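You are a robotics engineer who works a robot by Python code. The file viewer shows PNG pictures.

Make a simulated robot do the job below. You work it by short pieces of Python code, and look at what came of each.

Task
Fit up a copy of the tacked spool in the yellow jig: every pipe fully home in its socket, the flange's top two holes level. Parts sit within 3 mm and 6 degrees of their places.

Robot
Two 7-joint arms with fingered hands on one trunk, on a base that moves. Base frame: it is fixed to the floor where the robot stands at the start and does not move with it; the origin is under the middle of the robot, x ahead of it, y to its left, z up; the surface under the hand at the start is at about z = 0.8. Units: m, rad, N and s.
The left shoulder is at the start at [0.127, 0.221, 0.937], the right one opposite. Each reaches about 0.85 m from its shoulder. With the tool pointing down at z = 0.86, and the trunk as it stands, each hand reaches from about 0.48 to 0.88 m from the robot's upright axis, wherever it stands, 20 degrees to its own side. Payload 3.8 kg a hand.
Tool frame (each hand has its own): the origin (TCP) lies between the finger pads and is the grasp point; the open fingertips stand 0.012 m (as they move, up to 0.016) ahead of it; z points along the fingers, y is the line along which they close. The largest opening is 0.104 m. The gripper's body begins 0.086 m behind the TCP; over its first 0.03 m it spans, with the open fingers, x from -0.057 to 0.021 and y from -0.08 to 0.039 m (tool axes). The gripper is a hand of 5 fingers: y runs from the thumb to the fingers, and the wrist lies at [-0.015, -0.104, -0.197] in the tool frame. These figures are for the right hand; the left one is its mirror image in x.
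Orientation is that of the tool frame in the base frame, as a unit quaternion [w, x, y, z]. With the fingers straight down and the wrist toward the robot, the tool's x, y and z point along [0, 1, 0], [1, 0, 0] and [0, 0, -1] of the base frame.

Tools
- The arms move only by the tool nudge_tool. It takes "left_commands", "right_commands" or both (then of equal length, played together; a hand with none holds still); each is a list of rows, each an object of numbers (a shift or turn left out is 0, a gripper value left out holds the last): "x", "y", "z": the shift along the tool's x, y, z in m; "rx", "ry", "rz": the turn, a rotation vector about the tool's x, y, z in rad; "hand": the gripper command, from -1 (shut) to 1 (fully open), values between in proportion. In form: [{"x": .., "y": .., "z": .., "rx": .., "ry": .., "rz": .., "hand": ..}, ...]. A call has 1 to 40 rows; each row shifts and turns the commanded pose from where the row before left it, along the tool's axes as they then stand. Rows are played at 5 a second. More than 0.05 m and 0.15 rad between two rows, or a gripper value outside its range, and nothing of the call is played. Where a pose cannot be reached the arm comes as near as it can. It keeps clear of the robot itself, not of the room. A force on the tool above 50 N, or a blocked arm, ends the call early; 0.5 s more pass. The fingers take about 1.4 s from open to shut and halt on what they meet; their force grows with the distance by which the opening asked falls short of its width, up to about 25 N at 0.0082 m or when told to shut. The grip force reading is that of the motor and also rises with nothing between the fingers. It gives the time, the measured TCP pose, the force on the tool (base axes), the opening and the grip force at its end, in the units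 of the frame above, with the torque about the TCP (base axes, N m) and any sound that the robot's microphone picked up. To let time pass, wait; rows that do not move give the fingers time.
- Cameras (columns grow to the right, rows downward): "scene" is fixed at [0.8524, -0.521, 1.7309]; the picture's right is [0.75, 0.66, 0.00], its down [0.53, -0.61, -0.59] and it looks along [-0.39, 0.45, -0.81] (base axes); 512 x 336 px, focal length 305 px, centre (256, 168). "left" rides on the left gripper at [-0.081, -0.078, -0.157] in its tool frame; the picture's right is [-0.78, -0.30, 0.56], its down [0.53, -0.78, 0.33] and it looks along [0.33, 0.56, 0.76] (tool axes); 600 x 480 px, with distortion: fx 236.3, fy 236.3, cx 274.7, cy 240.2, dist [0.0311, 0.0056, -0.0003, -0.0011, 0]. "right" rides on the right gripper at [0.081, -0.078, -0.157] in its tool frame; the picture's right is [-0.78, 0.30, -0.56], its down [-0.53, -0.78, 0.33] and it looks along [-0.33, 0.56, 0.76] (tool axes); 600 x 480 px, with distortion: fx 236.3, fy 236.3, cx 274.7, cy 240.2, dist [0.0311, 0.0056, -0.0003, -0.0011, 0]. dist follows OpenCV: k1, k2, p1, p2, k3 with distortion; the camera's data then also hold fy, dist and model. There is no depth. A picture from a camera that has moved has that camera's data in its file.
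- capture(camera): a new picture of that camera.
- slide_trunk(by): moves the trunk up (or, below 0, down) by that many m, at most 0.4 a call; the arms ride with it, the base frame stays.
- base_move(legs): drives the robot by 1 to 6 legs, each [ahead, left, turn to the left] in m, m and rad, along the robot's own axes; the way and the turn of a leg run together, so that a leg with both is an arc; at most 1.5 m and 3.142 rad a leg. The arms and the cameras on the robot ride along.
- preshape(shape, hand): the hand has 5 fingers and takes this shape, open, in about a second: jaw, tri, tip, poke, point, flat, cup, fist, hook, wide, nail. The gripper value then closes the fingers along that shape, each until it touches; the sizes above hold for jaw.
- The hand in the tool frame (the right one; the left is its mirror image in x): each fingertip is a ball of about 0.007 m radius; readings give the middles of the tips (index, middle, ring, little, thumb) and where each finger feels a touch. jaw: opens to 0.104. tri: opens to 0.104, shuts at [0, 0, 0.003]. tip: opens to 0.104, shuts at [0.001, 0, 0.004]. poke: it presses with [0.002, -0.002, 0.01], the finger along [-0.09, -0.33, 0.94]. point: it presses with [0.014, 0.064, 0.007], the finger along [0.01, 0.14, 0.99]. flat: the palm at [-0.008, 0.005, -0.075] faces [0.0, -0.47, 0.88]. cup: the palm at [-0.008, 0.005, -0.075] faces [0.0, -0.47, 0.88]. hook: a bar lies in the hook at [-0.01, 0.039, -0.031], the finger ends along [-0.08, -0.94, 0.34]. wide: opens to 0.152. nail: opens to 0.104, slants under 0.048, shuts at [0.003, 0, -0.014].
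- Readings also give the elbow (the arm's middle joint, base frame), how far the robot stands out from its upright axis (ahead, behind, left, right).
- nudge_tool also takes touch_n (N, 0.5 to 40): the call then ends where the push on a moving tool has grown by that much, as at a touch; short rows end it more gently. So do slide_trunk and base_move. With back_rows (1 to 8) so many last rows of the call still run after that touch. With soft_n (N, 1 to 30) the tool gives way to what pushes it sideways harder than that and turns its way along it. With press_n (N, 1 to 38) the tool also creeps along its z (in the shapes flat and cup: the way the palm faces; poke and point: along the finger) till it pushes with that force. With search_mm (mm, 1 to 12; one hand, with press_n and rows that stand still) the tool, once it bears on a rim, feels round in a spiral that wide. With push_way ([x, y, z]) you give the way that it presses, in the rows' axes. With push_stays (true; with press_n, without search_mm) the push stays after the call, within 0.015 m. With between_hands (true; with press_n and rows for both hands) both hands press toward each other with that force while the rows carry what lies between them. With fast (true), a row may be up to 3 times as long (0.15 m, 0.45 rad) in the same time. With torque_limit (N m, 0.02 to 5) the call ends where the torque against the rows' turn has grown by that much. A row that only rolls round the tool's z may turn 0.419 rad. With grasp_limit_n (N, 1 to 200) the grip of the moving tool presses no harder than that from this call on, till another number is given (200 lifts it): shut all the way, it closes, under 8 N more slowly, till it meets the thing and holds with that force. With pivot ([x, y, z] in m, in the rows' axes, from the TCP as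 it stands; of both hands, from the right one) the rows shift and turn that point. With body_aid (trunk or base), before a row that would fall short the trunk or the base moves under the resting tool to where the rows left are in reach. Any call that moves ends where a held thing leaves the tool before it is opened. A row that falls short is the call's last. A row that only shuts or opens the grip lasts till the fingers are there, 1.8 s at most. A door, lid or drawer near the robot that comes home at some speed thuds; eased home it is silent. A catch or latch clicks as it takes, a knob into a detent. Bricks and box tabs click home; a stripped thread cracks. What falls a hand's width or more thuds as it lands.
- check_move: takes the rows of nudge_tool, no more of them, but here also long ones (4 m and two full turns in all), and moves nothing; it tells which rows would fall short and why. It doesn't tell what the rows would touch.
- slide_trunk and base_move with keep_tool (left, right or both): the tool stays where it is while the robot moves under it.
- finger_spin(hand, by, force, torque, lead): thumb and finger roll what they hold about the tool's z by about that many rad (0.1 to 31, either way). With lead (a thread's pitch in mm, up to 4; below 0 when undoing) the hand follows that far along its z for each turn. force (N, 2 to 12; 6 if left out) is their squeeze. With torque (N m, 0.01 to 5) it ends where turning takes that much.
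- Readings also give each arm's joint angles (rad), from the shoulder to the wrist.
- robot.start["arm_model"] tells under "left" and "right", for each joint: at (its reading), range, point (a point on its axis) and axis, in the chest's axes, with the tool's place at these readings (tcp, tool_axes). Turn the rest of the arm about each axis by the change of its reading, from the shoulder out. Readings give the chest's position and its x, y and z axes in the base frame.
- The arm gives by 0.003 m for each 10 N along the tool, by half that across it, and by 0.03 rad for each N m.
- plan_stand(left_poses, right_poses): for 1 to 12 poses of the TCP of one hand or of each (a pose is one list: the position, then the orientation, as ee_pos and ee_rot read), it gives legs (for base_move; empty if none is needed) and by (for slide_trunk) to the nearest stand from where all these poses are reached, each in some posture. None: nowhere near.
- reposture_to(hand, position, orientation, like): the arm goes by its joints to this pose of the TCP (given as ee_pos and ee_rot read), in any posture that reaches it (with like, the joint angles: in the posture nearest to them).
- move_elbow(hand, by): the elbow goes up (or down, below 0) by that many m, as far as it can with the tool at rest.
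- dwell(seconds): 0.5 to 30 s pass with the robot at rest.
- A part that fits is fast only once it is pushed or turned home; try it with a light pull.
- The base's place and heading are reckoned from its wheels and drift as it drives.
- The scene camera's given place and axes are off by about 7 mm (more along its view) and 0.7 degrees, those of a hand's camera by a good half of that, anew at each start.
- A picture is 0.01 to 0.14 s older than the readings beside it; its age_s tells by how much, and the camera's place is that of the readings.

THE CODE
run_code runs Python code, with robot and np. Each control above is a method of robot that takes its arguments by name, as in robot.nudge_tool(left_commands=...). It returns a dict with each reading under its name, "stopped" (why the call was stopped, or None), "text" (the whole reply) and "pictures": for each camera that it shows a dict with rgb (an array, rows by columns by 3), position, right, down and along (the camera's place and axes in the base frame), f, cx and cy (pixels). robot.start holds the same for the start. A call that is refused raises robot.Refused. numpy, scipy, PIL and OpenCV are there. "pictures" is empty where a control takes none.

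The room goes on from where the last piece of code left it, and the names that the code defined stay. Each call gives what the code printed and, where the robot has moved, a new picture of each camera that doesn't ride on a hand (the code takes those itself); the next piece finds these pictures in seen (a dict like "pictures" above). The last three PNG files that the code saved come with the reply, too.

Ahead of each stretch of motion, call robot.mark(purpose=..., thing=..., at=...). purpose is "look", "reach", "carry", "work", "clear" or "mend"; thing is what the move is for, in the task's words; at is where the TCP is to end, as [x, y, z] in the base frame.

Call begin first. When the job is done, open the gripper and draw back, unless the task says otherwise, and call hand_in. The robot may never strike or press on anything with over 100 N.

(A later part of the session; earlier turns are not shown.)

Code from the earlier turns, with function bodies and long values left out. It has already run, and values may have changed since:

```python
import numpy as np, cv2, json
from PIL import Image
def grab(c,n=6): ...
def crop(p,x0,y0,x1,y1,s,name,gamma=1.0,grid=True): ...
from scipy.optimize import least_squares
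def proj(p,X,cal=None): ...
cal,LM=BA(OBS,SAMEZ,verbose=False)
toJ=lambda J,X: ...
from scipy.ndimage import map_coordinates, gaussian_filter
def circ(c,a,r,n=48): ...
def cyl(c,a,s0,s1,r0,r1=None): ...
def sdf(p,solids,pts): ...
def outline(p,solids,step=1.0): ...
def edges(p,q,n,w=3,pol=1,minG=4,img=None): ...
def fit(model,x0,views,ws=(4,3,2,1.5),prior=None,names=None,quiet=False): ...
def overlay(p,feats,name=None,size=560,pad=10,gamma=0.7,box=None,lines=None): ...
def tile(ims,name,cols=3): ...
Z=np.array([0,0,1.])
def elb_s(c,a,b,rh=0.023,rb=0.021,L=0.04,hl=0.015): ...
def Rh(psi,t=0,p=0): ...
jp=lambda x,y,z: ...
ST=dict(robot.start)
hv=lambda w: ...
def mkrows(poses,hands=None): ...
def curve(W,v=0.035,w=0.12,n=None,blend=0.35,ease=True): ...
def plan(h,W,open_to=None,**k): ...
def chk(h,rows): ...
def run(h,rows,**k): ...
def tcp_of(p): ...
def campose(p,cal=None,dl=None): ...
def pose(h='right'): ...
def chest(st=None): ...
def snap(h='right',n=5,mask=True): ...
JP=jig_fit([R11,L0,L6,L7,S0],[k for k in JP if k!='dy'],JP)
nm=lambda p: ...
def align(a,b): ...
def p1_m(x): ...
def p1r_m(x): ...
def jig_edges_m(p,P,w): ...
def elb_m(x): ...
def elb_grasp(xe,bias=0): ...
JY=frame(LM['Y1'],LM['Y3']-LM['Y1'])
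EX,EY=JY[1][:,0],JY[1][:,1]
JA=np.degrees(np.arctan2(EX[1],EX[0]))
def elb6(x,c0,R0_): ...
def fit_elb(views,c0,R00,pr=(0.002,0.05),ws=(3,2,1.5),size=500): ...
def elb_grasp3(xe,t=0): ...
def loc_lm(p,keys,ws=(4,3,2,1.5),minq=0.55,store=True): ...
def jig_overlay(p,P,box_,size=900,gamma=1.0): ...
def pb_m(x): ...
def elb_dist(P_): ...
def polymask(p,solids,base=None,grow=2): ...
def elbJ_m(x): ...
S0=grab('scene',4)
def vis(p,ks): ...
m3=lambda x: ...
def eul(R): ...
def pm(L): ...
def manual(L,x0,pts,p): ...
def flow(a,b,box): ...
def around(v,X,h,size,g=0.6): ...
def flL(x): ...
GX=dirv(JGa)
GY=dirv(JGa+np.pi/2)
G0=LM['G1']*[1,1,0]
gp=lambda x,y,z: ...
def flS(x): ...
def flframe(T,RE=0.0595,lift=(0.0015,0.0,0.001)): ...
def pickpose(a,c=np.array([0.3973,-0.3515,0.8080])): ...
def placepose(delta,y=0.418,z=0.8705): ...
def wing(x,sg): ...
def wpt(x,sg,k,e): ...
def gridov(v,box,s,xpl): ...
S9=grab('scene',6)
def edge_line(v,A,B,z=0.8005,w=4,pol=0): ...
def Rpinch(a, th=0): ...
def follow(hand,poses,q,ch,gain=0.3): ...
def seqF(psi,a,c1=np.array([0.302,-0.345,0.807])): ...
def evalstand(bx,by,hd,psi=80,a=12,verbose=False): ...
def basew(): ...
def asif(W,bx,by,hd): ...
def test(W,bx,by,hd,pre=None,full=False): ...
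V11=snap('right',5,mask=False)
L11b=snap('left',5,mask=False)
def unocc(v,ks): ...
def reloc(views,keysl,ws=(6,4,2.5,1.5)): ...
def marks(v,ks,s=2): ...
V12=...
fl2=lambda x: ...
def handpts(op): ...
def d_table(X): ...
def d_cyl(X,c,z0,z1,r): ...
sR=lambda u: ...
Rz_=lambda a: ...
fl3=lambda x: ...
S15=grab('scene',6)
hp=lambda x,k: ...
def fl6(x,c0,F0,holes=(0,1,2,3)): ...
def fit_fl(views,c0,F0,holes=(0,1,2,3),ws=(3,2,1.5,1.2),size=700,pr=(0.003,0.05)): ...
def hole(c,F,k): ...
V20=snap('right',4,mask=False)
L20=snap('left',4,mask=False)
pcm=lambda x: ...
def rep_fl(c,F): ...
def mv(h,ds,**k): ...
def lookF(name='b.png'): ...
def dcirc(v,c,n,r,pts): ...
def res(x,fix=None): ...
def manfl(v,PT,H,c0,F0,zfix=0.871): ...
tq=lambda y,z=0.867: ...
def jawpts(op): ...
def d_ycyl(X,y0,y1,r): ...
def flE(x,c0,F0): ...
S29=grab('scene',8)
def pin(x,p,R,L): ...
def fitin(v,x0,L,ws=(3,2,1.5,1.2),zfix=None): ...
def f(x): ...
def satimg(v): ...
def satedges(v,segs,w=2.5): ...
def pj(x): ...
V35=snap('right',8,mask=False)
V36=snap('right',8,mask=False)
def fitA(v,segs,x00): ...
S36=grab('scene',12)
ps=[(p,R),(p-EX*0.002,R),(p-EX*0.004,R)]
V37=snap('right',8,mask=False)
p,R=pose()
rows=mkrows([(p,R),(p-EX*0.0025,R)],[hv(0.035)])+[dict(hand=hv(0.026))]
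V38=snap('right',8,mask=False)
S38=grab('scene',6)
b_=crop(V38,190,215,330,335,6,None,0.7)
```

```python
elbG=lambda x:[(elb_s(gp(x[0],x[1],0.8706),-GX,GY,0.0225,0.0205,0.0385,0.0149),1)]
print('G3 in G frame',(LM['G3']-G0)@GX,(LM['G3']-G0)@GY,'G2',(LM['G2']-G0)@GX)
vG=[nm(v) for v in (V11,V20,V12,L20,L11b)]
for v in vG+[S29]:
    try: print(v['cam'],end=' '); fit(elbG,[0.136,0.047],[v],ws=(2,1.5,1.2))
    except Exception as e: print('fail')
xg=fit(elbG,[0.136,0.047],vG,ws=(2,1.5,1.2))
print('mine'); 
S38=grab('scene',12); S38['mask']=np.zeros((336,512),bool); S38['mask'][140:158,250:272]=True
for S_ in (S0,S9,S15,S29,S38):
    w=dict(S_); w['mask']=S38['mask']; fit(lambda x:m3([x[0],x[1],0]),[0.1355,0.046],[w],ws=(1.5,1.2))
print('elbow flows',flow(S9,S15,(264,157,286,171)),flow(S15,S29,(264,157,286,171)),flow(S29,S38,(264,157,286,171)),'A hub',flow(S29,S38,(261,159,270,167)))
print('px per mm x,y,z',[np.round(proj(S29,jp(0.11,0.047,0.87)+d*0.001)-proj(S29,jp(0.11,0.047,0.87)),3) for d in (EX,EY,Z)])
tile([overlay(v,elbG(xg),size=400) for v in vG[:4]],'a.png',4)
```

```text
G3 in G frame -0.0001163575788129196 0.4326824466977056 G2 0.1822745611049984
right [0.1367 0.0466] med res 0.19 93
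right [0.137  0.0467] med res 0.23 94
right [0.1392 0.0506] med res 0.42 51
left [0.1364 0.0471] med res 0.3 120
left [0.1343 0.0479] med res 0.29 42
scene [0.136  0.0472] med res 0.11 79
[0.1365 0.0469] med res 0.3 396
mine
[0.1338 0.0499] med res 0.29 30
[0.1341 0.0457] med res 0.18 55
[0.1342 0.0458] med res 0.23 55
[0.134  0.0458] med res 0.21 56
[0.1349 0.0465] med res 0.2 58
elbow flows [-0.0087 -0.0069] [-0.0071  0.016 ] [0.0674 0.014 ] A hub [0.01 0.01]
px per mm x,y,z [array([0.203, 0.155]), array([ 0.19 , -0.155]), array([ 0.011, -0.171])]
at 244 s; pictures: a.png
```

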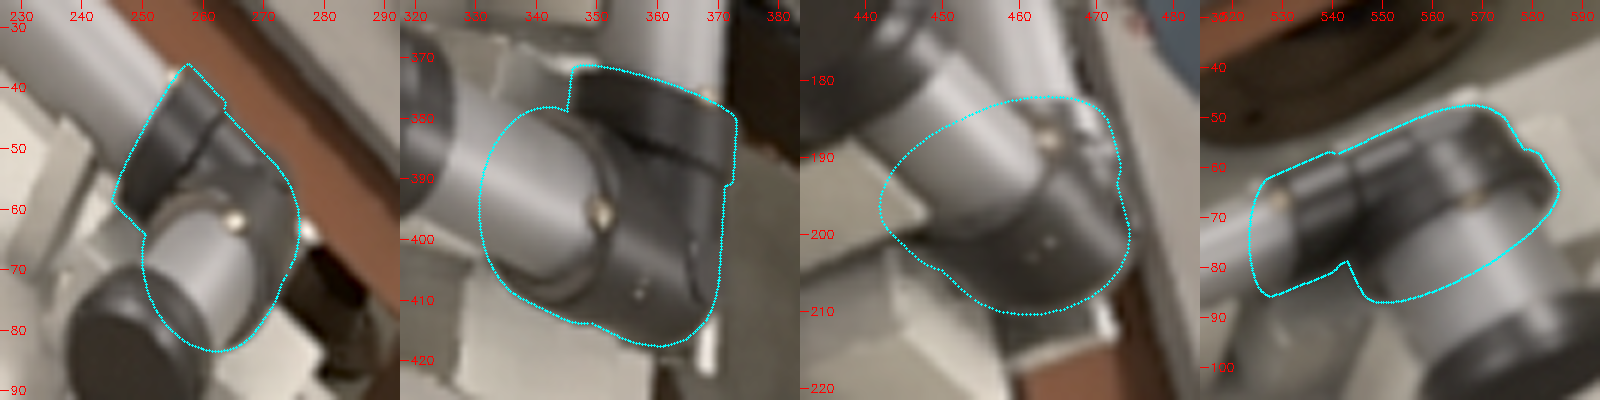

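```python
p,R=pose(); way=list(map(float,R.T@EX))
ds=[(0,0,0),(0,0,0),(0,-0.7,0),(0,-1.4,0),(0,-1.4,0.3),(0,-0.5,0.3),(0,0.5,0),(0,1.2,0),(0,0.4,0),(0,-0.3,0),(0,-0.3,0),(0,-0.3,0)]
r=mv('right',ds,press_n=5,push_way=way)
V39=snap('right',8,mask=False); loc_lm(V39,['Y1','Y2','Y3'],store=False); S39=grab('scene',6)
b_=crop(V39,190,215,330,335,6,None,0.7)
for u_ in outline(V39,pj(np.array([0.0687,0.0469,0.8705,0,0])),0.5)[0]: cv2.circle(b_,(int((u_[0]-190+.5)*6),int((u_[1]-215+.5)*6)),1,(0,255,255),-1)
tile([b_,crop(S39,240,130,290,176,16,None,0.7)],'a.png')
```

```text
t 246.2 stop: None | right [0.4146 0.0259 0.8769] J [0.0664 0.0462 0.8769] open 0.0297 grip 10.4 F [-5.3, -0.1, 0.6] M [0.01, 0.03, 0.01] q [1.616, 1.559, -1.485, 2.073, 1.997, -1.04, -0.764]
    left_mean force: [0.2, -0.19, -0.33]
    right_mean force: [-4.93, 0.03, 0.38]
    right_touch: [[0.0095, 0.0159, 0.0045], [-0.0079, 0.0164, 0.0047], -, -, [0.0012, -0.0154, 0.0026]]
    right joints allow a turn about the tool's z of: [3.142, -2.618]
loc [ 0.0005  0.0004  0.0007 -0.0019  0.0002 -0.0011] [('Y1', [0.2, 0.0]), ('Y2', [0.1, -0.0]), ('Y3', [-0.3, 0.3])]
at 246 s; pictures: scene, a.png
```

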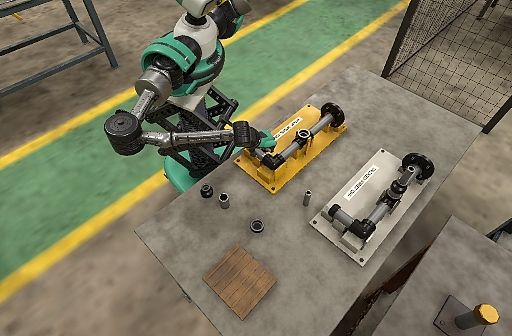

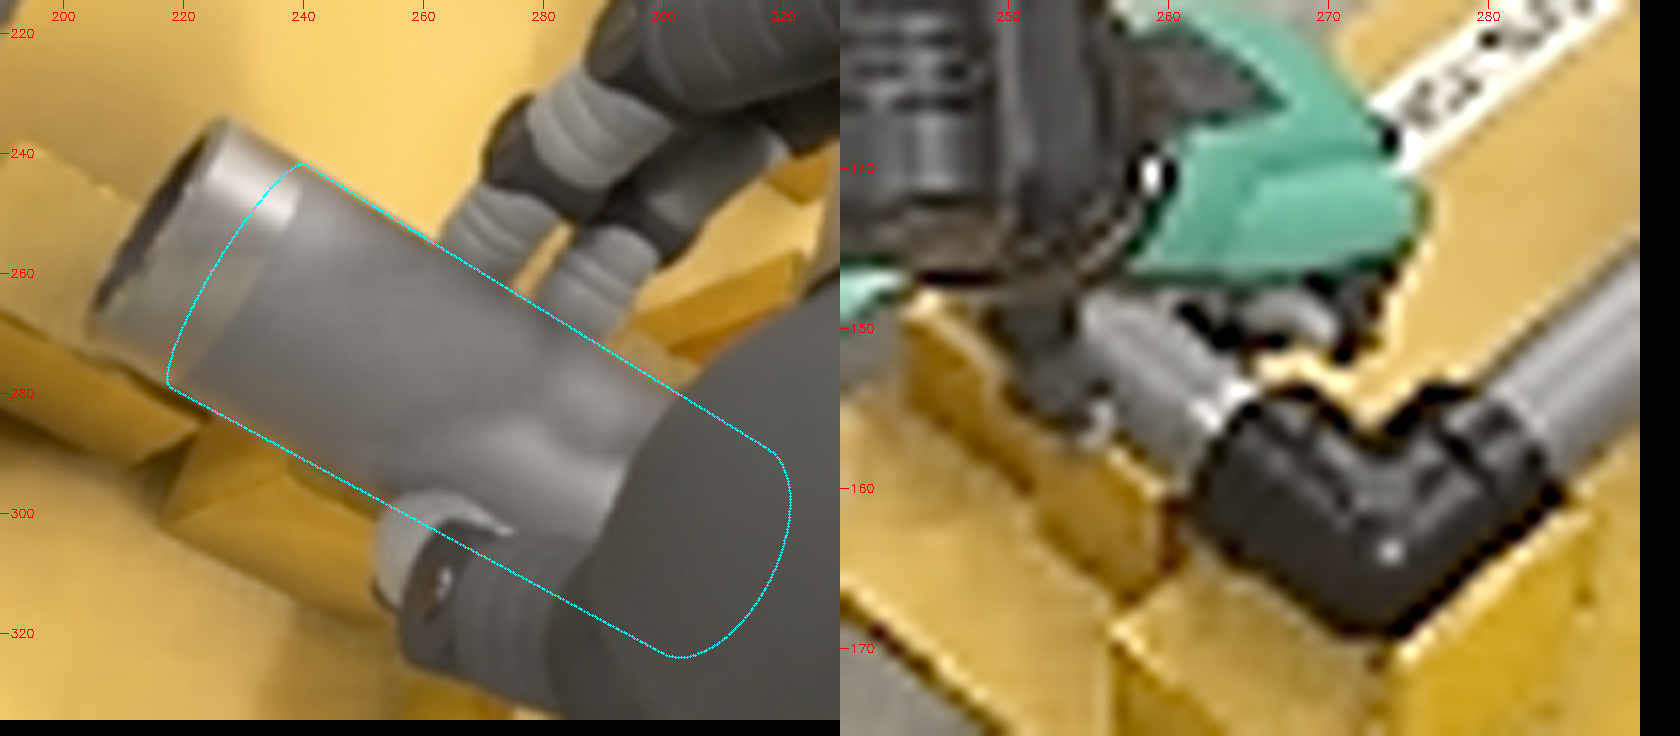

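```python
p,R=pose(); tg=jp(0.128,0.05,0.955)
robot.mark(purpose='mend',thing='elbow, its mouth off the short pipe\'s line',at=list(map(float,jp(0.132,0.056,0.893))))
rows=mkrows([(p,R),(p-EX*0.001,R)])+[dict(hand=hv(0.042))]
ps=curve([(p-EX*0.001,R),(p+Z*0.04,R),(tg,Rh(JA+90,0,-12))],v=0.02,w=0.08)
rows+=mkrows(ps,[None,None]+[hv(0.07)]*(len(ps)-3)); c=chk('right',rows)
if 'every row' in c['text']:
    r=run('right',rows)
    V40=snap('right',10,mask=False); loc_lm(V40,unocc(V40,['Y1','Y2','Y3','G3']),store=False)
    u_=proj(V40,jp(0.097,0.047,0.87)).astype(int); crop(V40,u_[0]-50,u_[1]-45,u_[0]+50,u_[1]+45,11,'a.png',0.55); Image.fromarray(V40['rgb']).save('r.png')
```

```text
CHECK 10 every row is in reach
right fingertips at the last pose, as now bent (base frame): [[0.47, 0.047, 0.955], [0.487, 0.045, 0.955], [0.501, 0.004, 1.017], [0.513, 0.001, 1.022], [0.475, 0.004, 0.947]]
t 249.6 stop: None | right [0.4782 0.0247 0.9567] J [0.1299 0.0494 0.9567] open 0.0676 grip 0.1 F [0.4, -0.3, -0.1] M [-0.02, 0.01, 0.05] q [1.655, 1.51, -1.37, 1.84, 2.258, -1.091, -0.967]
    right joints allow a turn about the tool's z of: [3.491, -2.443]
loc [ 0.0001  0.0003  0.0003 -0.0003  0.0002 -0.0009] [('Y1', [0.0, 0.2]), ('Y2', [0.1, -0.2]), ('Y3', [-0.0, 0.2])]
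at 250 s; pictures: scene, a.png, r.png
```

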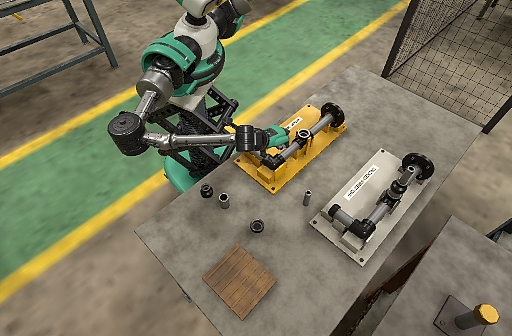

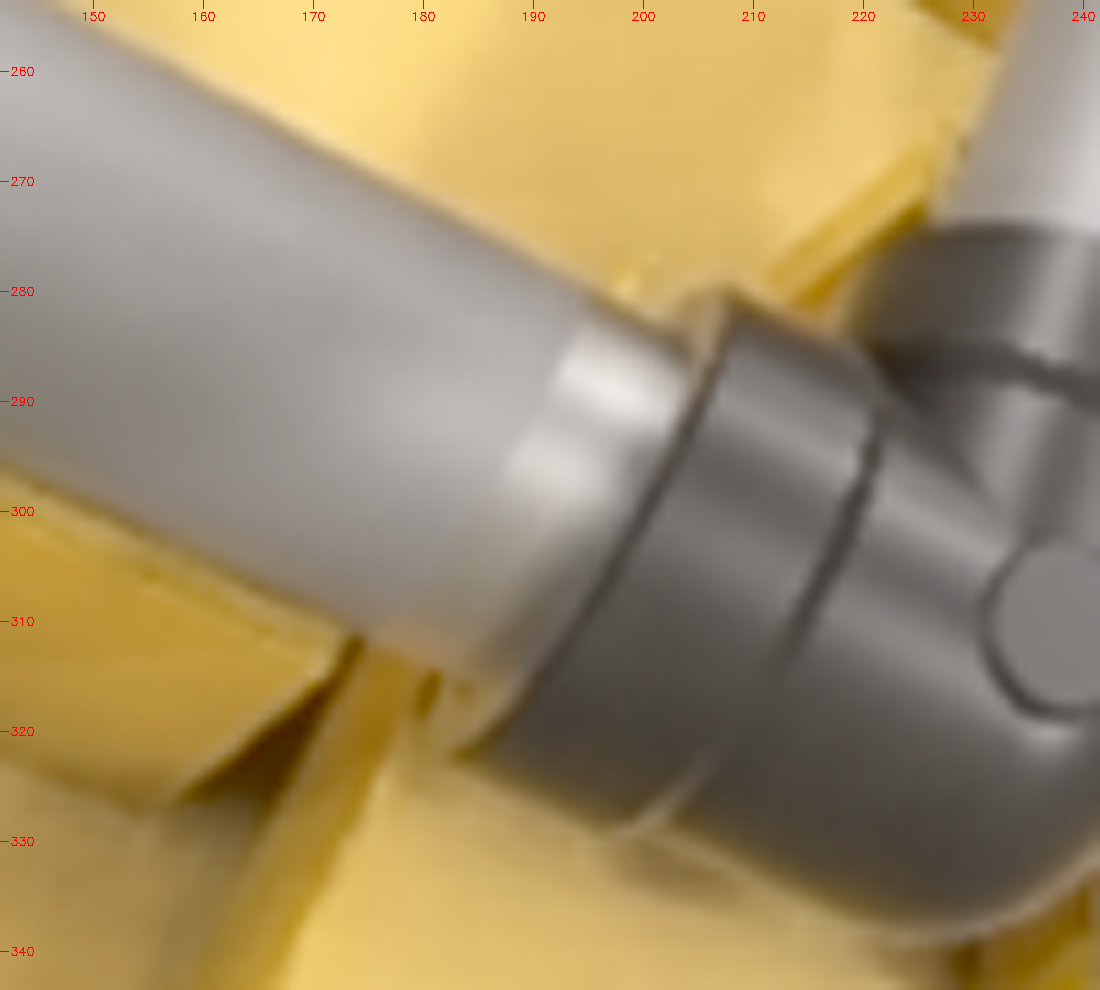

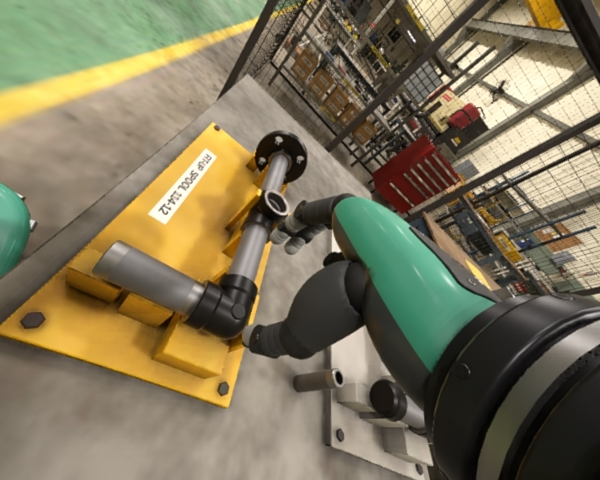

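```python
RE=Rh(JA+90,0,-45); th_t=np.array([0,-0.041,0.0025])
tE=lambda y,z=0.8735:jp(0.134,y,z)-RE@th_t
W=[(tE(0.004,0.895),Rh(JA+90,0,-38)),(tE(0.010),RE)]
rows=plan('right',W,v=0.014,w=0.1); c=chk('right',rows)
if 'every row' in c['text']:
    r=run('right',rows)
    V41=snap('right',12,mask=False); loc_lm(V41,unocc(V41,['Y1','Y2','Y3','G3']),store=False)
    u_=proj(V41,jp(0.097,0.047,0.87)).astype(int); crop(V41,u_[0]-55,u_[1]-50,u_[0]+55,u_[1]+50,10,'a.png',0.55); Image.fromarray(V41['rgb']).save('r.png')
    print(toJ(JY,campose(V41)[0]),toJ(JY,campose(V40)[0]))
```

```text
CHECK 9 every row is in reach
right fingertips at the last pose, as now bent (base frame): [[0.474, 0.045, 0.929], [0.491, 0.044, 0.929], [0.502, -0.033, 0.936], [0.513, -0.039, 0.94], [0.478, -0.016, 0.87]]
t 253.8 stop: None | right [0.4792 0.0129 0.9017] J [0.1318 0.0377 0.9017] open 0.0676 grip 0.1 F [0.6, 0.9, -0.1] M [-0.02, -0.01, -0.01] q [0.169, 0.808, 0.323, 1.672, 2.162, -1.356, -1.251]
    right joints allow a turn about the tool's z of: [4.363, -2.094]
loc [-0.      0.0005  0.0001 -0.0023  0.0001 -0.0007] [('Y3', [-0.0, 0.6])]
[ 0.0509 -0.128   0.9604] [ 0.0476 -0.0602  1.0917]
at 254 s; pictures: scene, a.png, r.png
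```

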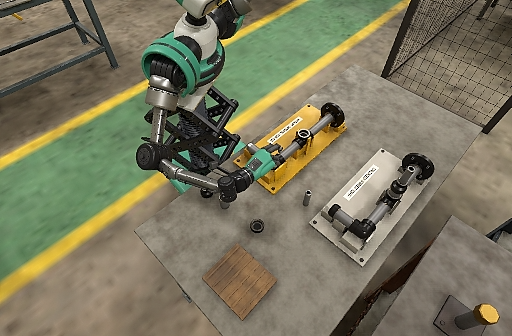

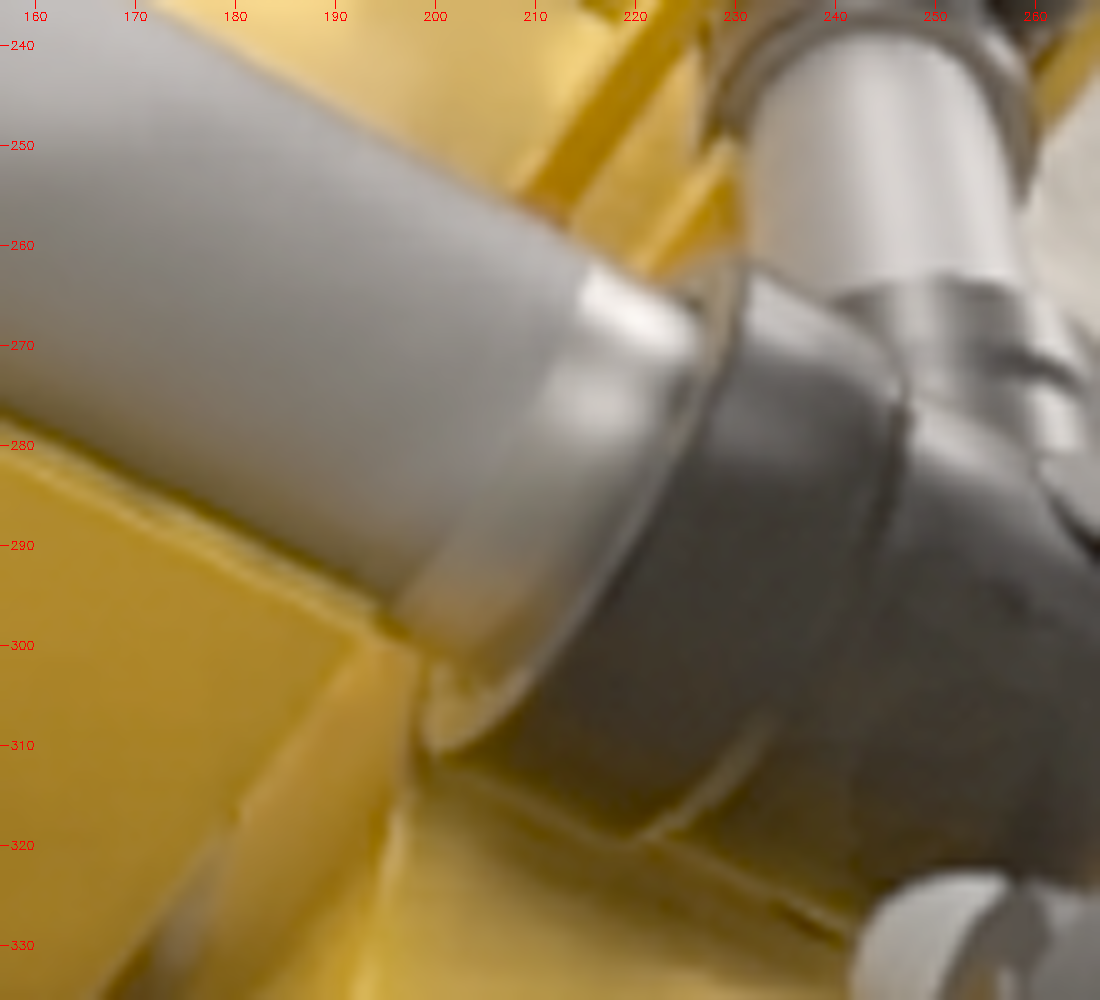

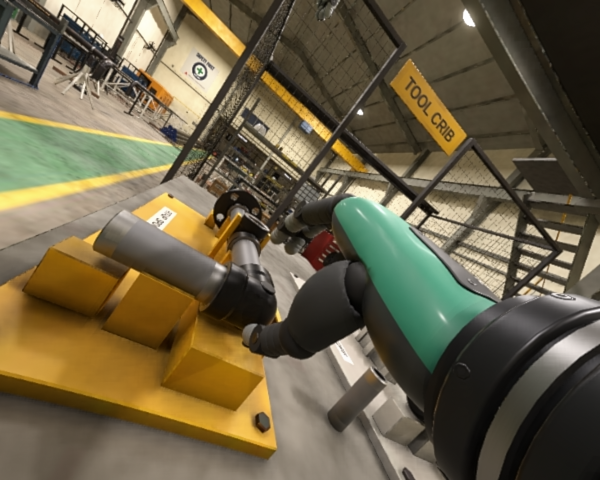

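```python
print('elbow',ST['right_elbow'])
crop(V41,85,195,295,345,6,'b.png',0.55); crop(V40,85,225,265,350,7,'c.png',0.55)
```

```text
elbow [0.1593, -0.2379, 0.903]
at 254 s; pictures: b.png, c.png
```

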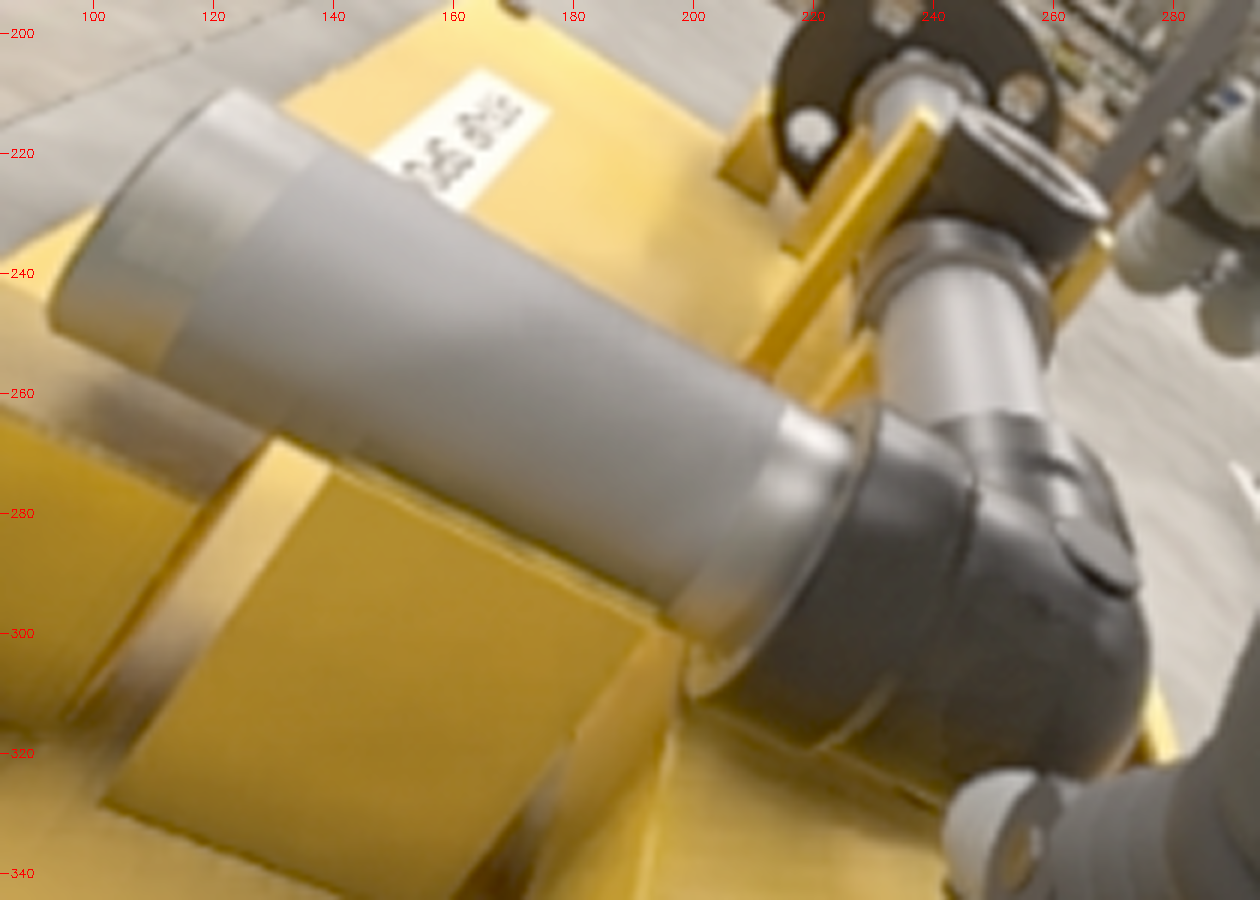

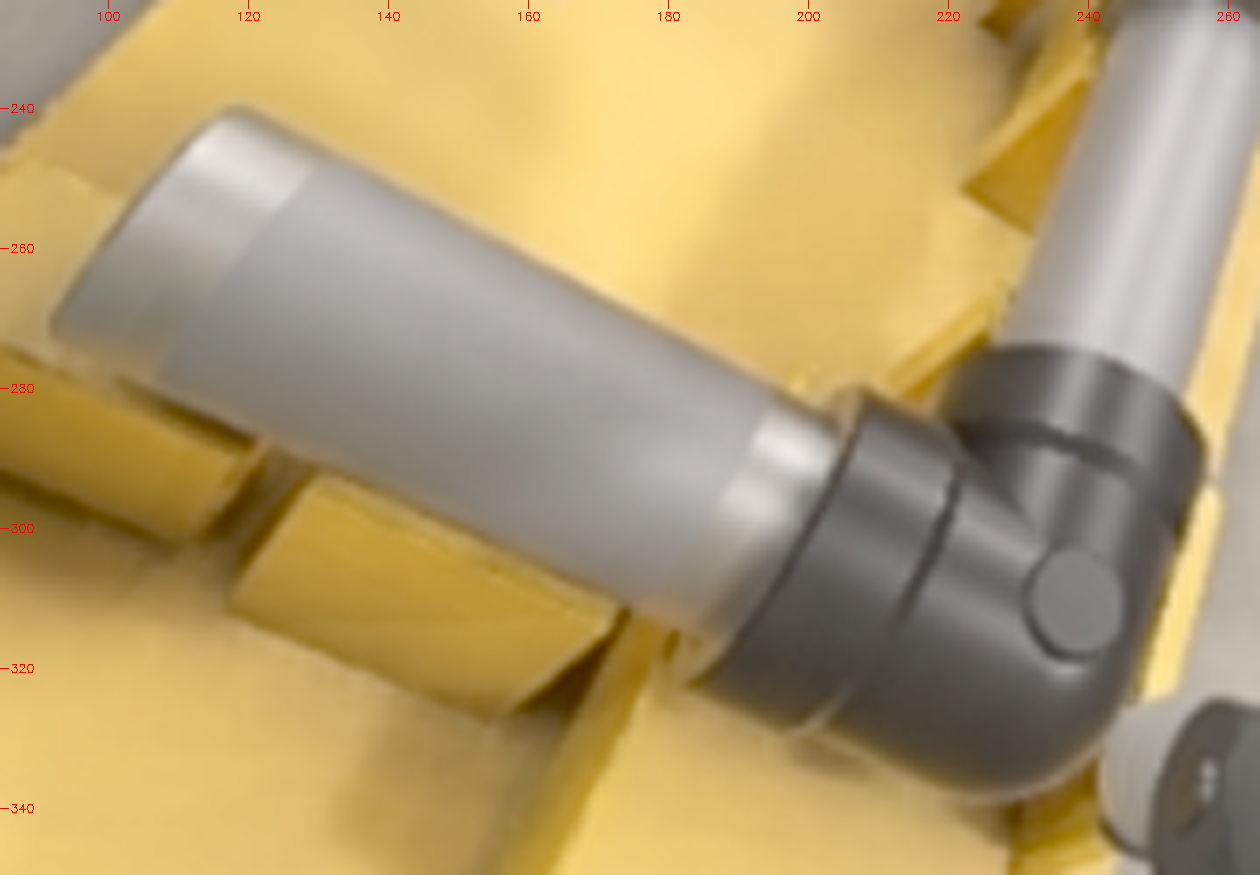

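```python
def gedges(v,segs,w=1.8):
    out=[]
    for a,b in segs:
        a=np.array(a,float); b=np.array(b,float); q=np.linspace(a,b,max(3,int(np.linalg.norm(b-a)))); t=(b-a)/np.linalg.norm(b-a); n=np.tile([-t[1],t[0]],(len(q),1))
        out.append(edges(v,q,n,w,0,minG=2))
    return np.concatenate(out)
P40=satedges(V40,[((126,242),(160,261.5)),((160,261.5),(201,283.5)),((100,276),(108,279.5)),((133,292),(172,310)),((176,311.5),(179,313))],w=2)
P41=satedges(V41,[((133,213),(145,220)),((165,231),(206,254)),((214,258.5),(220,262)),((96,251),(110,257)),((112,258),(128,265.5))],w=2)
H40=satedges(V40,[((208.5,280),(217,284.3)),((185,323),(196,328.3))],w=2); B40=satedges(V40,[((204,329.5),(218,336))],w=2)
H41=np.r_[gedges(V41,[((232.5,262),(238,265))]),gedges(V41,[((203,312.5),(217,319.8))])]; B41=gedges(V41,[((223,319.5),(240,328.3))])
fP=lambda x:np.r_[sdf(V40,[cyl(jp(0.0967,x[0],x[1]),EX+EY*x[2]+Z*x[3],-0.09,0.01,x[4])],P40),sdf(V41,[cyl(jp(0.0967,x[0],x[1]),EX+EY*x[2]+Z*x[3],-0.09,0.01,x[4])],P41)]
s=least_squares(fP,[0.047,0.8705,0,0,0.0166],x_scale=1e-3,loss='soft_l1',f_scale=0.3); print('pipe at mouth',s.x,np.std(s.fun).round(2)); xPa=s.x
for yaw_,pit in ((0,0),(-0.03,0),(-0.03,0.03)):
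    hb=lambda x:[cyl(jp(0.0967,x[0],x[1]),EX+EY*yaw_+Z*pit,-0.005,0.02,x[2])]
    s=least_squares(lambda x:np.r_[sdf(V40,hb(x),H40),sdf(V41,hb(x),H41)],[0.047,0.8705,0.0225],x_scale=1e-3,loss='soft_l1',f_scale=0.3); print('hub',yaw_,pit,s.x,np.std(s.fun).round(2))
ims=[]
for v,E_,bx_ in ((V40,np.r_[P40,H40],(150,260,250,345)),(V41,np.r_[P41,H41],(170,240,270,335))):
    b_=crop(v,*bx_,8,None,0.55)
    for u_ in E_: cv2.circle(b_,(int((u_[0]-bx_[0]+.5)*8),int((u_[1]-bx_[1]+.5)*8)),1,(255,0,0),-1)
    for r_ in (0.0225,0.0174):
        for u_ in proj(v,circ(jp(0.0967,xPa[0],xPa[1]),EX,r_,90)): cv2.circle(b_,(int((u_[0]-bx_[0]+.5)*8),int((u_[1]-bx_[1]+.5)*8)),1,(0,255,255),-1)
    ims.append(b_)
tile(ims,'a.png')
```

```text
pipe at mouth [ 0.0456  0.8734 -0.0113  0.0067  0.0163] 0.46
hub 0 0 [0.046  0.8728 0.0221] 0.34
hub -0.03 0 [0.0462 0.8728 0.0221] 0.33
hub -0.03 0.03 [0.0462 0.8725 0.0221] 0.33
at 254 s; pictures: a.png
```

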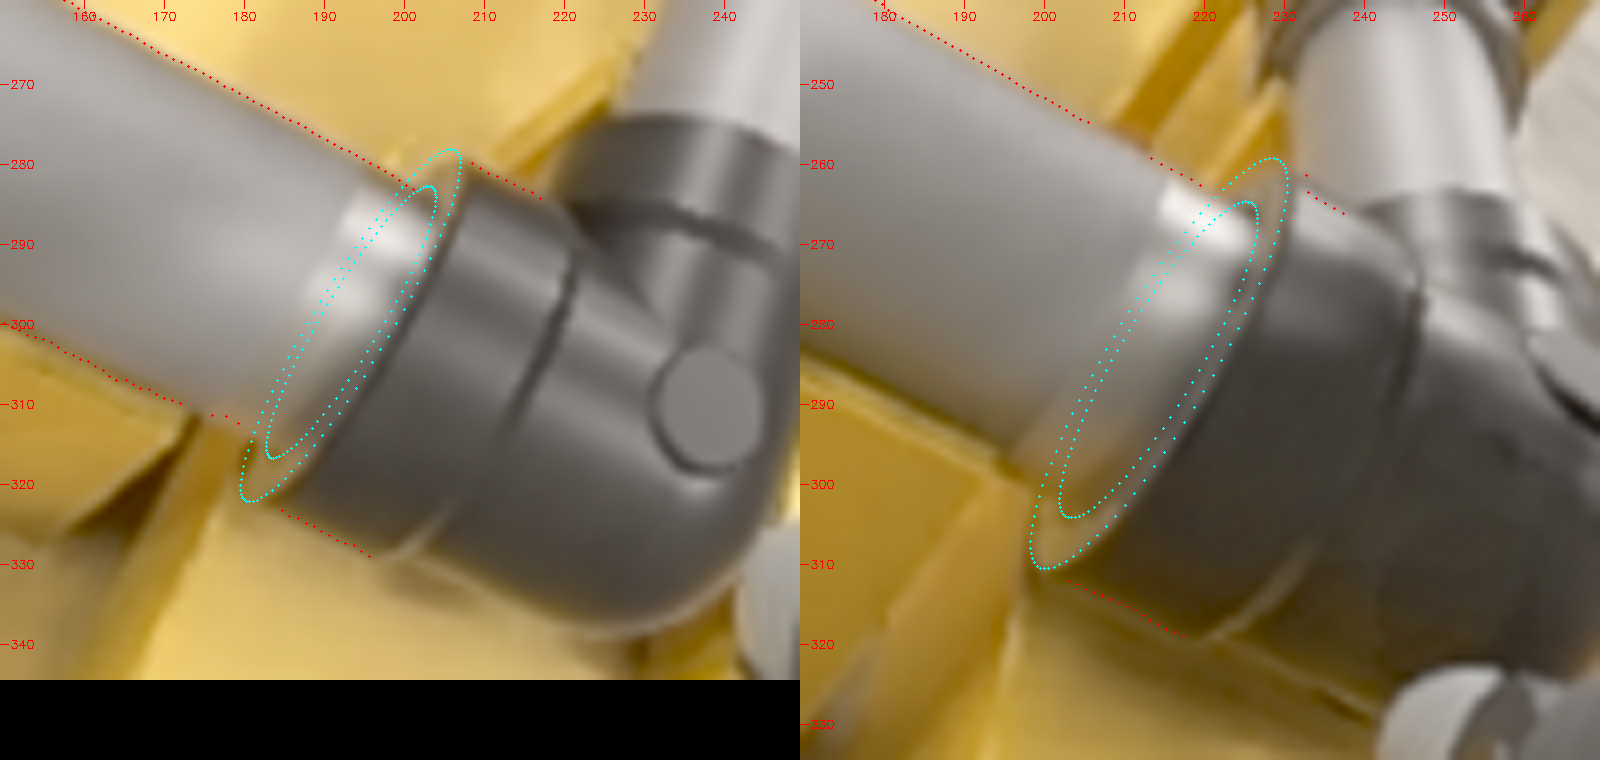

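```python
p,R=pose(); T=np.array(ST['right_fingertips']); print(toJ(JY,p+R@T[4]))
robot.mark(purpose='work',thing='square the elbow on its pipe',at=list(map(float,p+EY*0.011)))
La=snap('left',6,mask=False)
r=mv('right',[(0.7,3,0),(1.2,5.5,0),(1.5,7.5,0),(1.5,9,0),(1.5,10.5,0),(1.5,12,0),(1.5,13.5,0),(1.5,15,0)],touch_n=7)
V42=snap('right',12,mask=False); Lb=snap('left',6,mask=False); S42=grab('scene',10)
print('tee px',flow(La,Lb,(482,228,520,258)),'label',flow(La,Lb,(425,306,560,328)))
tile([crop(V41,170,240,290,350,7,None,0.55),crop(V42,170,240,290,350,7,None,0.55)],'a.png')
```

```text
[0.1316 0.0092 0.8696]
t 255.8 stop: None | right [0.4824 0.0263 0.9037] J [0.134  0.0512 0.9037] open 0.0714 grip 0.1 F [-1.3, -4.7, 1.3] M [-0.21, 0.04, -0.01] q [0.199, 0.805, 0.284, 1.681, 2.142, -1.33, -1.234]
    right_touch: [-, -, -, -, [-0.0003, -0.0421, 0.007]]
    right joints allow a turn about the tool's z of: [4.363, -2.094]
tee px [-0.5684  0.0009] label [-0.4508 -0.0565]
at 256 s; pictures: scene, a.png
```

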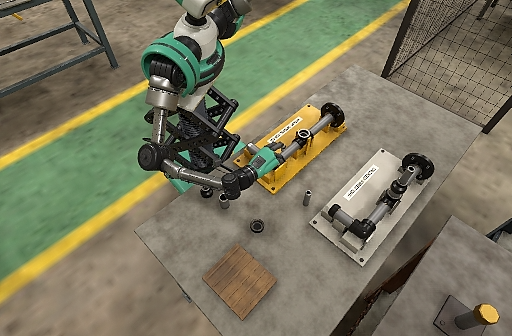

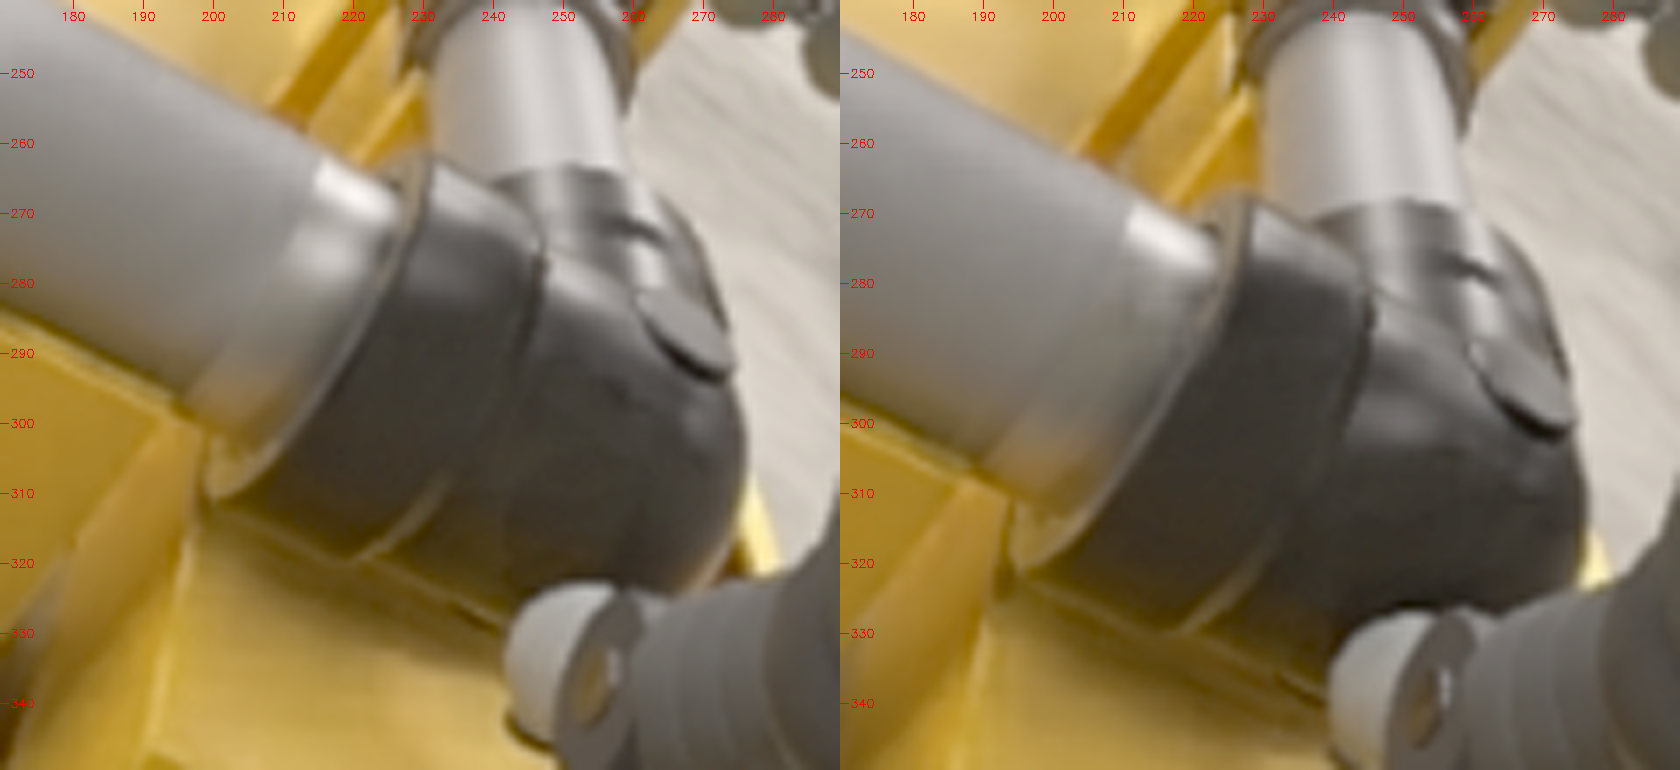

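```python
def warp_obs(a,b,X,h=7):
    """image position in b of the patch round 3D point X seen in a (scale-corrected)"""
    ua=proj(a,X); ub=proj(b,X); sc=np.linalg.norm(X-campose(a)[0])/np.linalg.norm(X-campose(b)[0])
    A=a['rgb'].astype(float); B=b['rgb'].astype(float); yy,xx=np.mgrid[-h:h+1,-h:h+1]
    TA=np.stack([map_coordinates(A[...,k],[ua[1]+yy,ua[0]+xx],order=3) for k in range(3)])
    def f_(d): 
        TB=np.stack([map_coordinates(B[...,k],[ub[1]+d[1]+yy*sc,ub[0]+d[0]+xx*sc],order=3) for k in range(3)]); return (TB*d[2]+d[3]-TA).ravel()
    s_=least_squares(f_,[0.05,0.05,1,0],loss='soft_l1',f_scale=6,diff_step=None,x_scale=[1,1,0.1,10],jac='3-point'); return ub+s_.x[:2],s_.x[:2]
V42['dl']=V41['dl'].copy()
fixed={'Vc':jp(0.0877,0.029,0.8616),'Vc2':jp(0.0463,0.029,0.8616),'padc':jp(0.0977,0.0023,0.8473),'padb':jp(0.0977,0.0023,0.8105),'Y2':LM['Y2'],'tee':jp(0.136,0.1725,0.8875),'pipeend':jp(0.0155,0.054,0.8855),'cappad':jp(-0.004,0.035,0.8473),'flange':jp(0.108,0.393,0.843)}
O=[(X,warp_obs(V41,V42,X)[0]) for X in fixed.values()]
s=least_squares(lambda d:np.concatenate([(proj({**V42,'dl':d},X)-uv)/0.2 for X,uv in O]+[(d-V41['dl'])/np.r_[[0.003]*3,[0.01]*3]]),V41['dl'],x_scale=1e-3,loss='soft_l1'); V42['dl']=s.x; print(np.round(s.fun[:-6]*0.2,2))
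for k_,X in {'A hub top':jp(0.098,0.056,0.8925),'A hub low':jp(0.111,0.037,0.852),'A hub low0':jp(0.098,0.037,0.852),'boss':jp(0.1355,0.046,0.893),'corner':jp(0.156,0.046,0.872),'B hub':jp(0.136,0.083,0.8945),'pipeA nose':jp(0.085,0.054,0.888)}.items():
    print(k_,np.round(warp_obs(V41,V42,X,5)[1],2),'per mm x,y,z',[np.round(proj(V42,X+d*0.001)-proj(V42,X),2).tolist() for d in (EX,EY,Z)])
```

```text
[-0.29 -0.19 -0.23  0.27  0.06  0.13  0.04  0.13 -0.01 -0.81  0.13  0.1   1.19 -0.3  -0.03  0.    0.02  0.07]
A hub top [-0.24  0.3 ] per mm x,y,z [[1.08, 0.63], [0.01, -0.56], [0.74, -0.98]]
A hub low [0.36 0.5 ] per mm x,y,z [[1.16, 0.53], [0.1, -0.9], [0.76, -0.97]]
A hub low0 [0.07 0.56] per mm x,y,z [[1.22, 0.56], [0.19, -0.89], [0.77, -1.0]]
boss [0.66 0.88] per mm x,y,z [[0.99, 0.57], [-0.18, -0.69], [0.75, -0.94]]
corner [ 1.12 -2.9 ] per mm x,y,z [[0.93, 0.49], [-0.19, -0.79], [0.72, -0.87]]
B hub [-0.21  0.48] per mm x,y,z [[0.84, 0.51], [-0.14, -0.49], [0.63, -0.81]]
pipeA nose [-0.18  0.13] per mm x,y,z [[1.16, 0.65], [0.1, -0.56], [0.75, -1.01]]
at 256 s; pictures: none, as the robot has not moved
```

```python
RA2=Rh(JA+180,0,30); ft=np.array([0,0.041,0.004])
tA2=lambda x,z=0.8725:jp(x,0.0469,z)-RA2@ft
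p,R=pose()
W=[(p-EY*0.008+Z*0.004,R),(p-EY*0.008+Z*0.05-EX*0.015,Rh(JA+100,0,-28)),(jp(0.06,0.047,0.965),Rh(JA+150,0,10)),(tA2(-0.008,0.905),Rh(JA+176,0,27)),(tA2(-0.001),RA2)]
ps=curve([(p,R)]+W,v=0.02,w=0.125); rows=mkrows(ps); c=chk('right',rows+mkrows([(tA2(-0.001),RA2),(tA2(0.03),RA2)]))
def d_xcyl(X,x0,x1,r):
    J=toJ(JY,X); a=np.stack([np.maximum(np.hypot(J[:,1]-0.0469,J[:,2]-0.871)-r,0),np.maximum(np.maximum(x0-J[:,0],J[:,0]-x1),0)],-1); return np.linalg.norm(a,axis=-1)
for pp,RR in ps+[(tA2(0.022),RA2)]:
    H=handpts(0.0676); X=pp+H[:,:3]@RR.T; print('%.3f %.3f %.3f'%((d_xcyl(X,0.0155,0.097,0.0166)-H[:,3]).min(),(d_xcyl(X,0.097,0.157,0.0225)-H[:,3]).min(),(d_ycyl(X,0.04,0.2,0.0225)-H[:,3]).min()),end=' | ')
o=follow('right',ps,np.array(ST['right_joint angles']),chest(),gain=0); print(); print(np.round(o[-1][0],2),[np.round(x_[3][3],2).tolist() for x_ in o[::4]])
```

```text
CHECK 21 every row is in reach
right fingertips at the last pose, as now bent (base frame): [[0.378, 0.021, 0.87], [0.379, 0.038, 0.87], [0.393, 0.054, 0.946], [0.391, 0.065, 0.952], [0.454, 0.025, 0.915]]
0.030 -0.007 0.009 | 0.032 0.000 0.016 | 0.034 0.009 0.019 | 0.041 0.024 0.027 | 0.051 0.038 0.039 | 0.056 0.045 0.046 | 0.058 0.048 0.050 | 0.061 0.052 0.053 | 0.063 0.055 0.057 | 0.065 0.058 0.061 | 0.066 0.061 0.065 | 0.064 0.065 0.069 | 0.061 0.067 0.073 | 0.055 0.066 0.074 | 0.046 0.063 0.074 | 0.037 0.059 0.072 | 0.029 0.056 0.072 | 0.024 0.053 0.072 | 0.014 0.040 0.061 | 0.011 0.030 0.053 | 0.010 0.027 0.049 | -0.007 0.014 0.031 | 
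[ 1.02  1.16 -0.68  2.25  1.59 -1.91 -1.74] [[0.16, -0.24, 0.9], [0.21, -0.26, 0.96], [0.25, -0.24, 0.99], [0.28, -0.22, 1.01], [0.28, -0.24, 1.03], [0.26, -0.25, 1.02]]
at 256 s; pictures: scene
```

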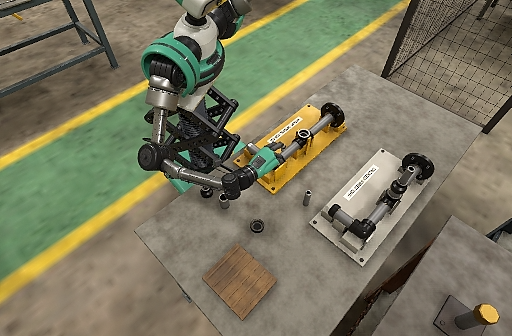

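```python
robot.mark(purpose='reach',thing="short pipe's free end",at=list(map(float,ps[-1][0])))
r=run('right',rows); print('elbow',r['right_elbow'])
V43=snap('right',8,mask=False); loc_lm(V43,unocc(V43,['Y1','Y2','Y3','nip','red']),store=False); Image.fromarray(V43['rgb']).save('r.png')
T=np.array(r['right_fingertips']); p,R=pose(); print(np.round(toJ(JY,p+T@R.T),4)); p,R=tcp_of(V43); print(np.round(toJ(JY,p+T@R.T),4))
u_=proj(V43,jp(0.05,0.047,0.87)).astype(int); bx_=(u_[0]-90,u_[1]-90,u_[0]+90,u_[1]+90); b_=jig_overlay(V43,JP,bx_,size=900,gamma=0.6)
for q_ in outline(V43,pj(np.array([0.056,0.0469,0.8705,0,0])),0.5)[0]: cv2.circle(b_,(int((q_[0]-bx_[0]+.5)*5),int((q_[1]-bx_[1]+.5)*5)),1,(0,255,255),-1)
Image.fromarray(b_).save('a.png')
```

```text
t 260.4 stop: None | right [0.3808 0.0293 0.8952] J [0.0324 0.0474 0.8952] open 0.0692 grip 0.0 F [0.4, 0.0, 0.5] M [-0.01, -0.01, -0.01] q [1.183, 1.22, -0.867, 2.258, 1.634, -1.815, -1.74]
    right joints allow a turn about the tool's z of: [1.222, -1.92]
elbow [0.2606, -0.2572, 1.0467]
loc [-0.0001  0.001  -0.0001 -0.001  -0.0003 -0.0013] [('Y1', [-0.3, 0.0]), ('Y2', [0.2, 0.3])]
[[-0.0012  0.0375  0.8709]
 [-0.0016  0.0552  0.8706]
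 [ 0.0107  0.0722  0.9472]
 [ 0.0084  0.0833  0.9524]
 [ 0.0718  0.0477  0.9144]]
[[-0.0013  0.0386  0.8698]
 [-0.0016  0.0563  0.8696]
 [ 0.0104  0.0732  0.9462]
 [ 0.008   0.0842  0.9514]
 [ 0.0716  0.0486  0.9136]]
at 260 s; pictures: scene, r.png, a.png
```

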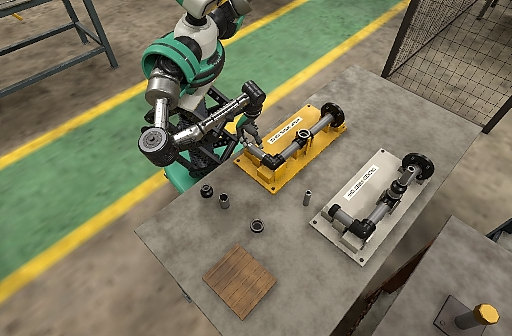

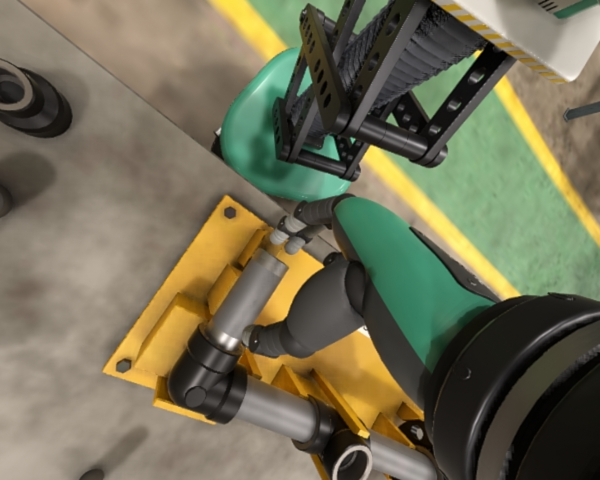

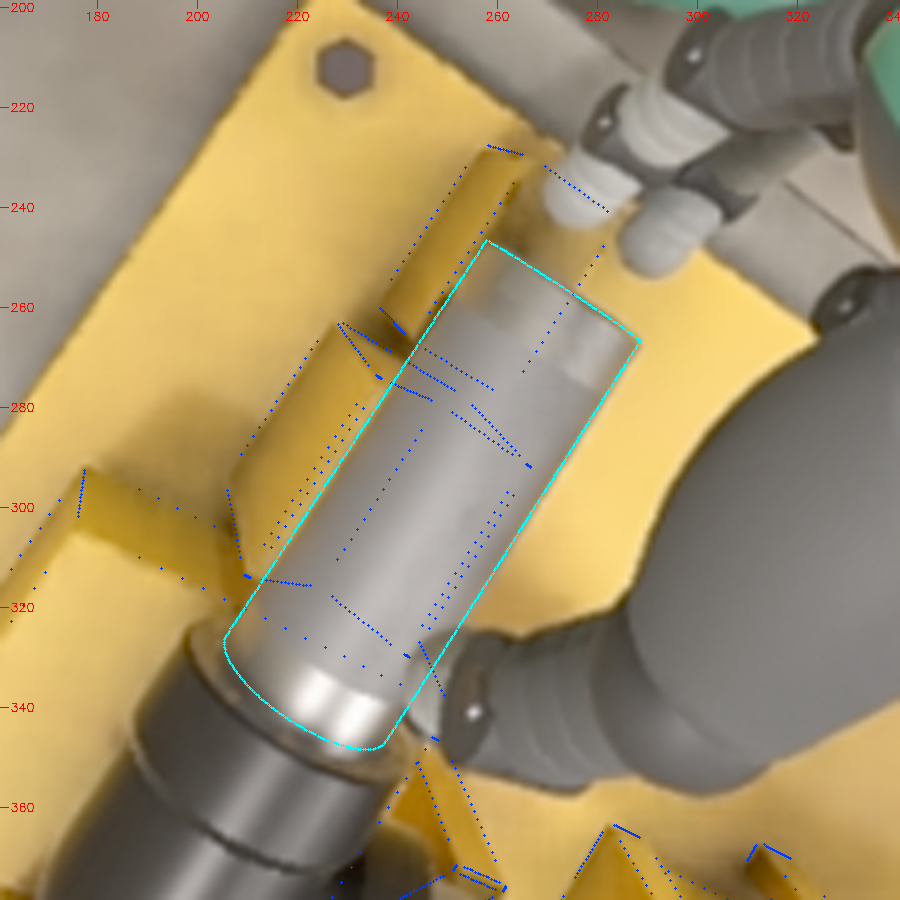

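```python
p,R=pose(); print(toJ(JY,p), eul(R) if True else '')
V=snap('right',4)
Image.fromarray(cv2.resize(V['rgb'],None,fx=1.8,fy=1.8,interpolation=cv2.INTER_CUBIC)).save('a.png')
S=grab('scene',4)
Image.fromarray(cv2.resize(S['rgb'],None,fx=2.4,fy=2.4,interpolation=cv2.INTER_CUBIC)).save('b.png')
```

```text
[0.0324 0.0474 0.8952] [176.5  -0.4  30.1]
at 260 s; pictures: a.png, b.png
```

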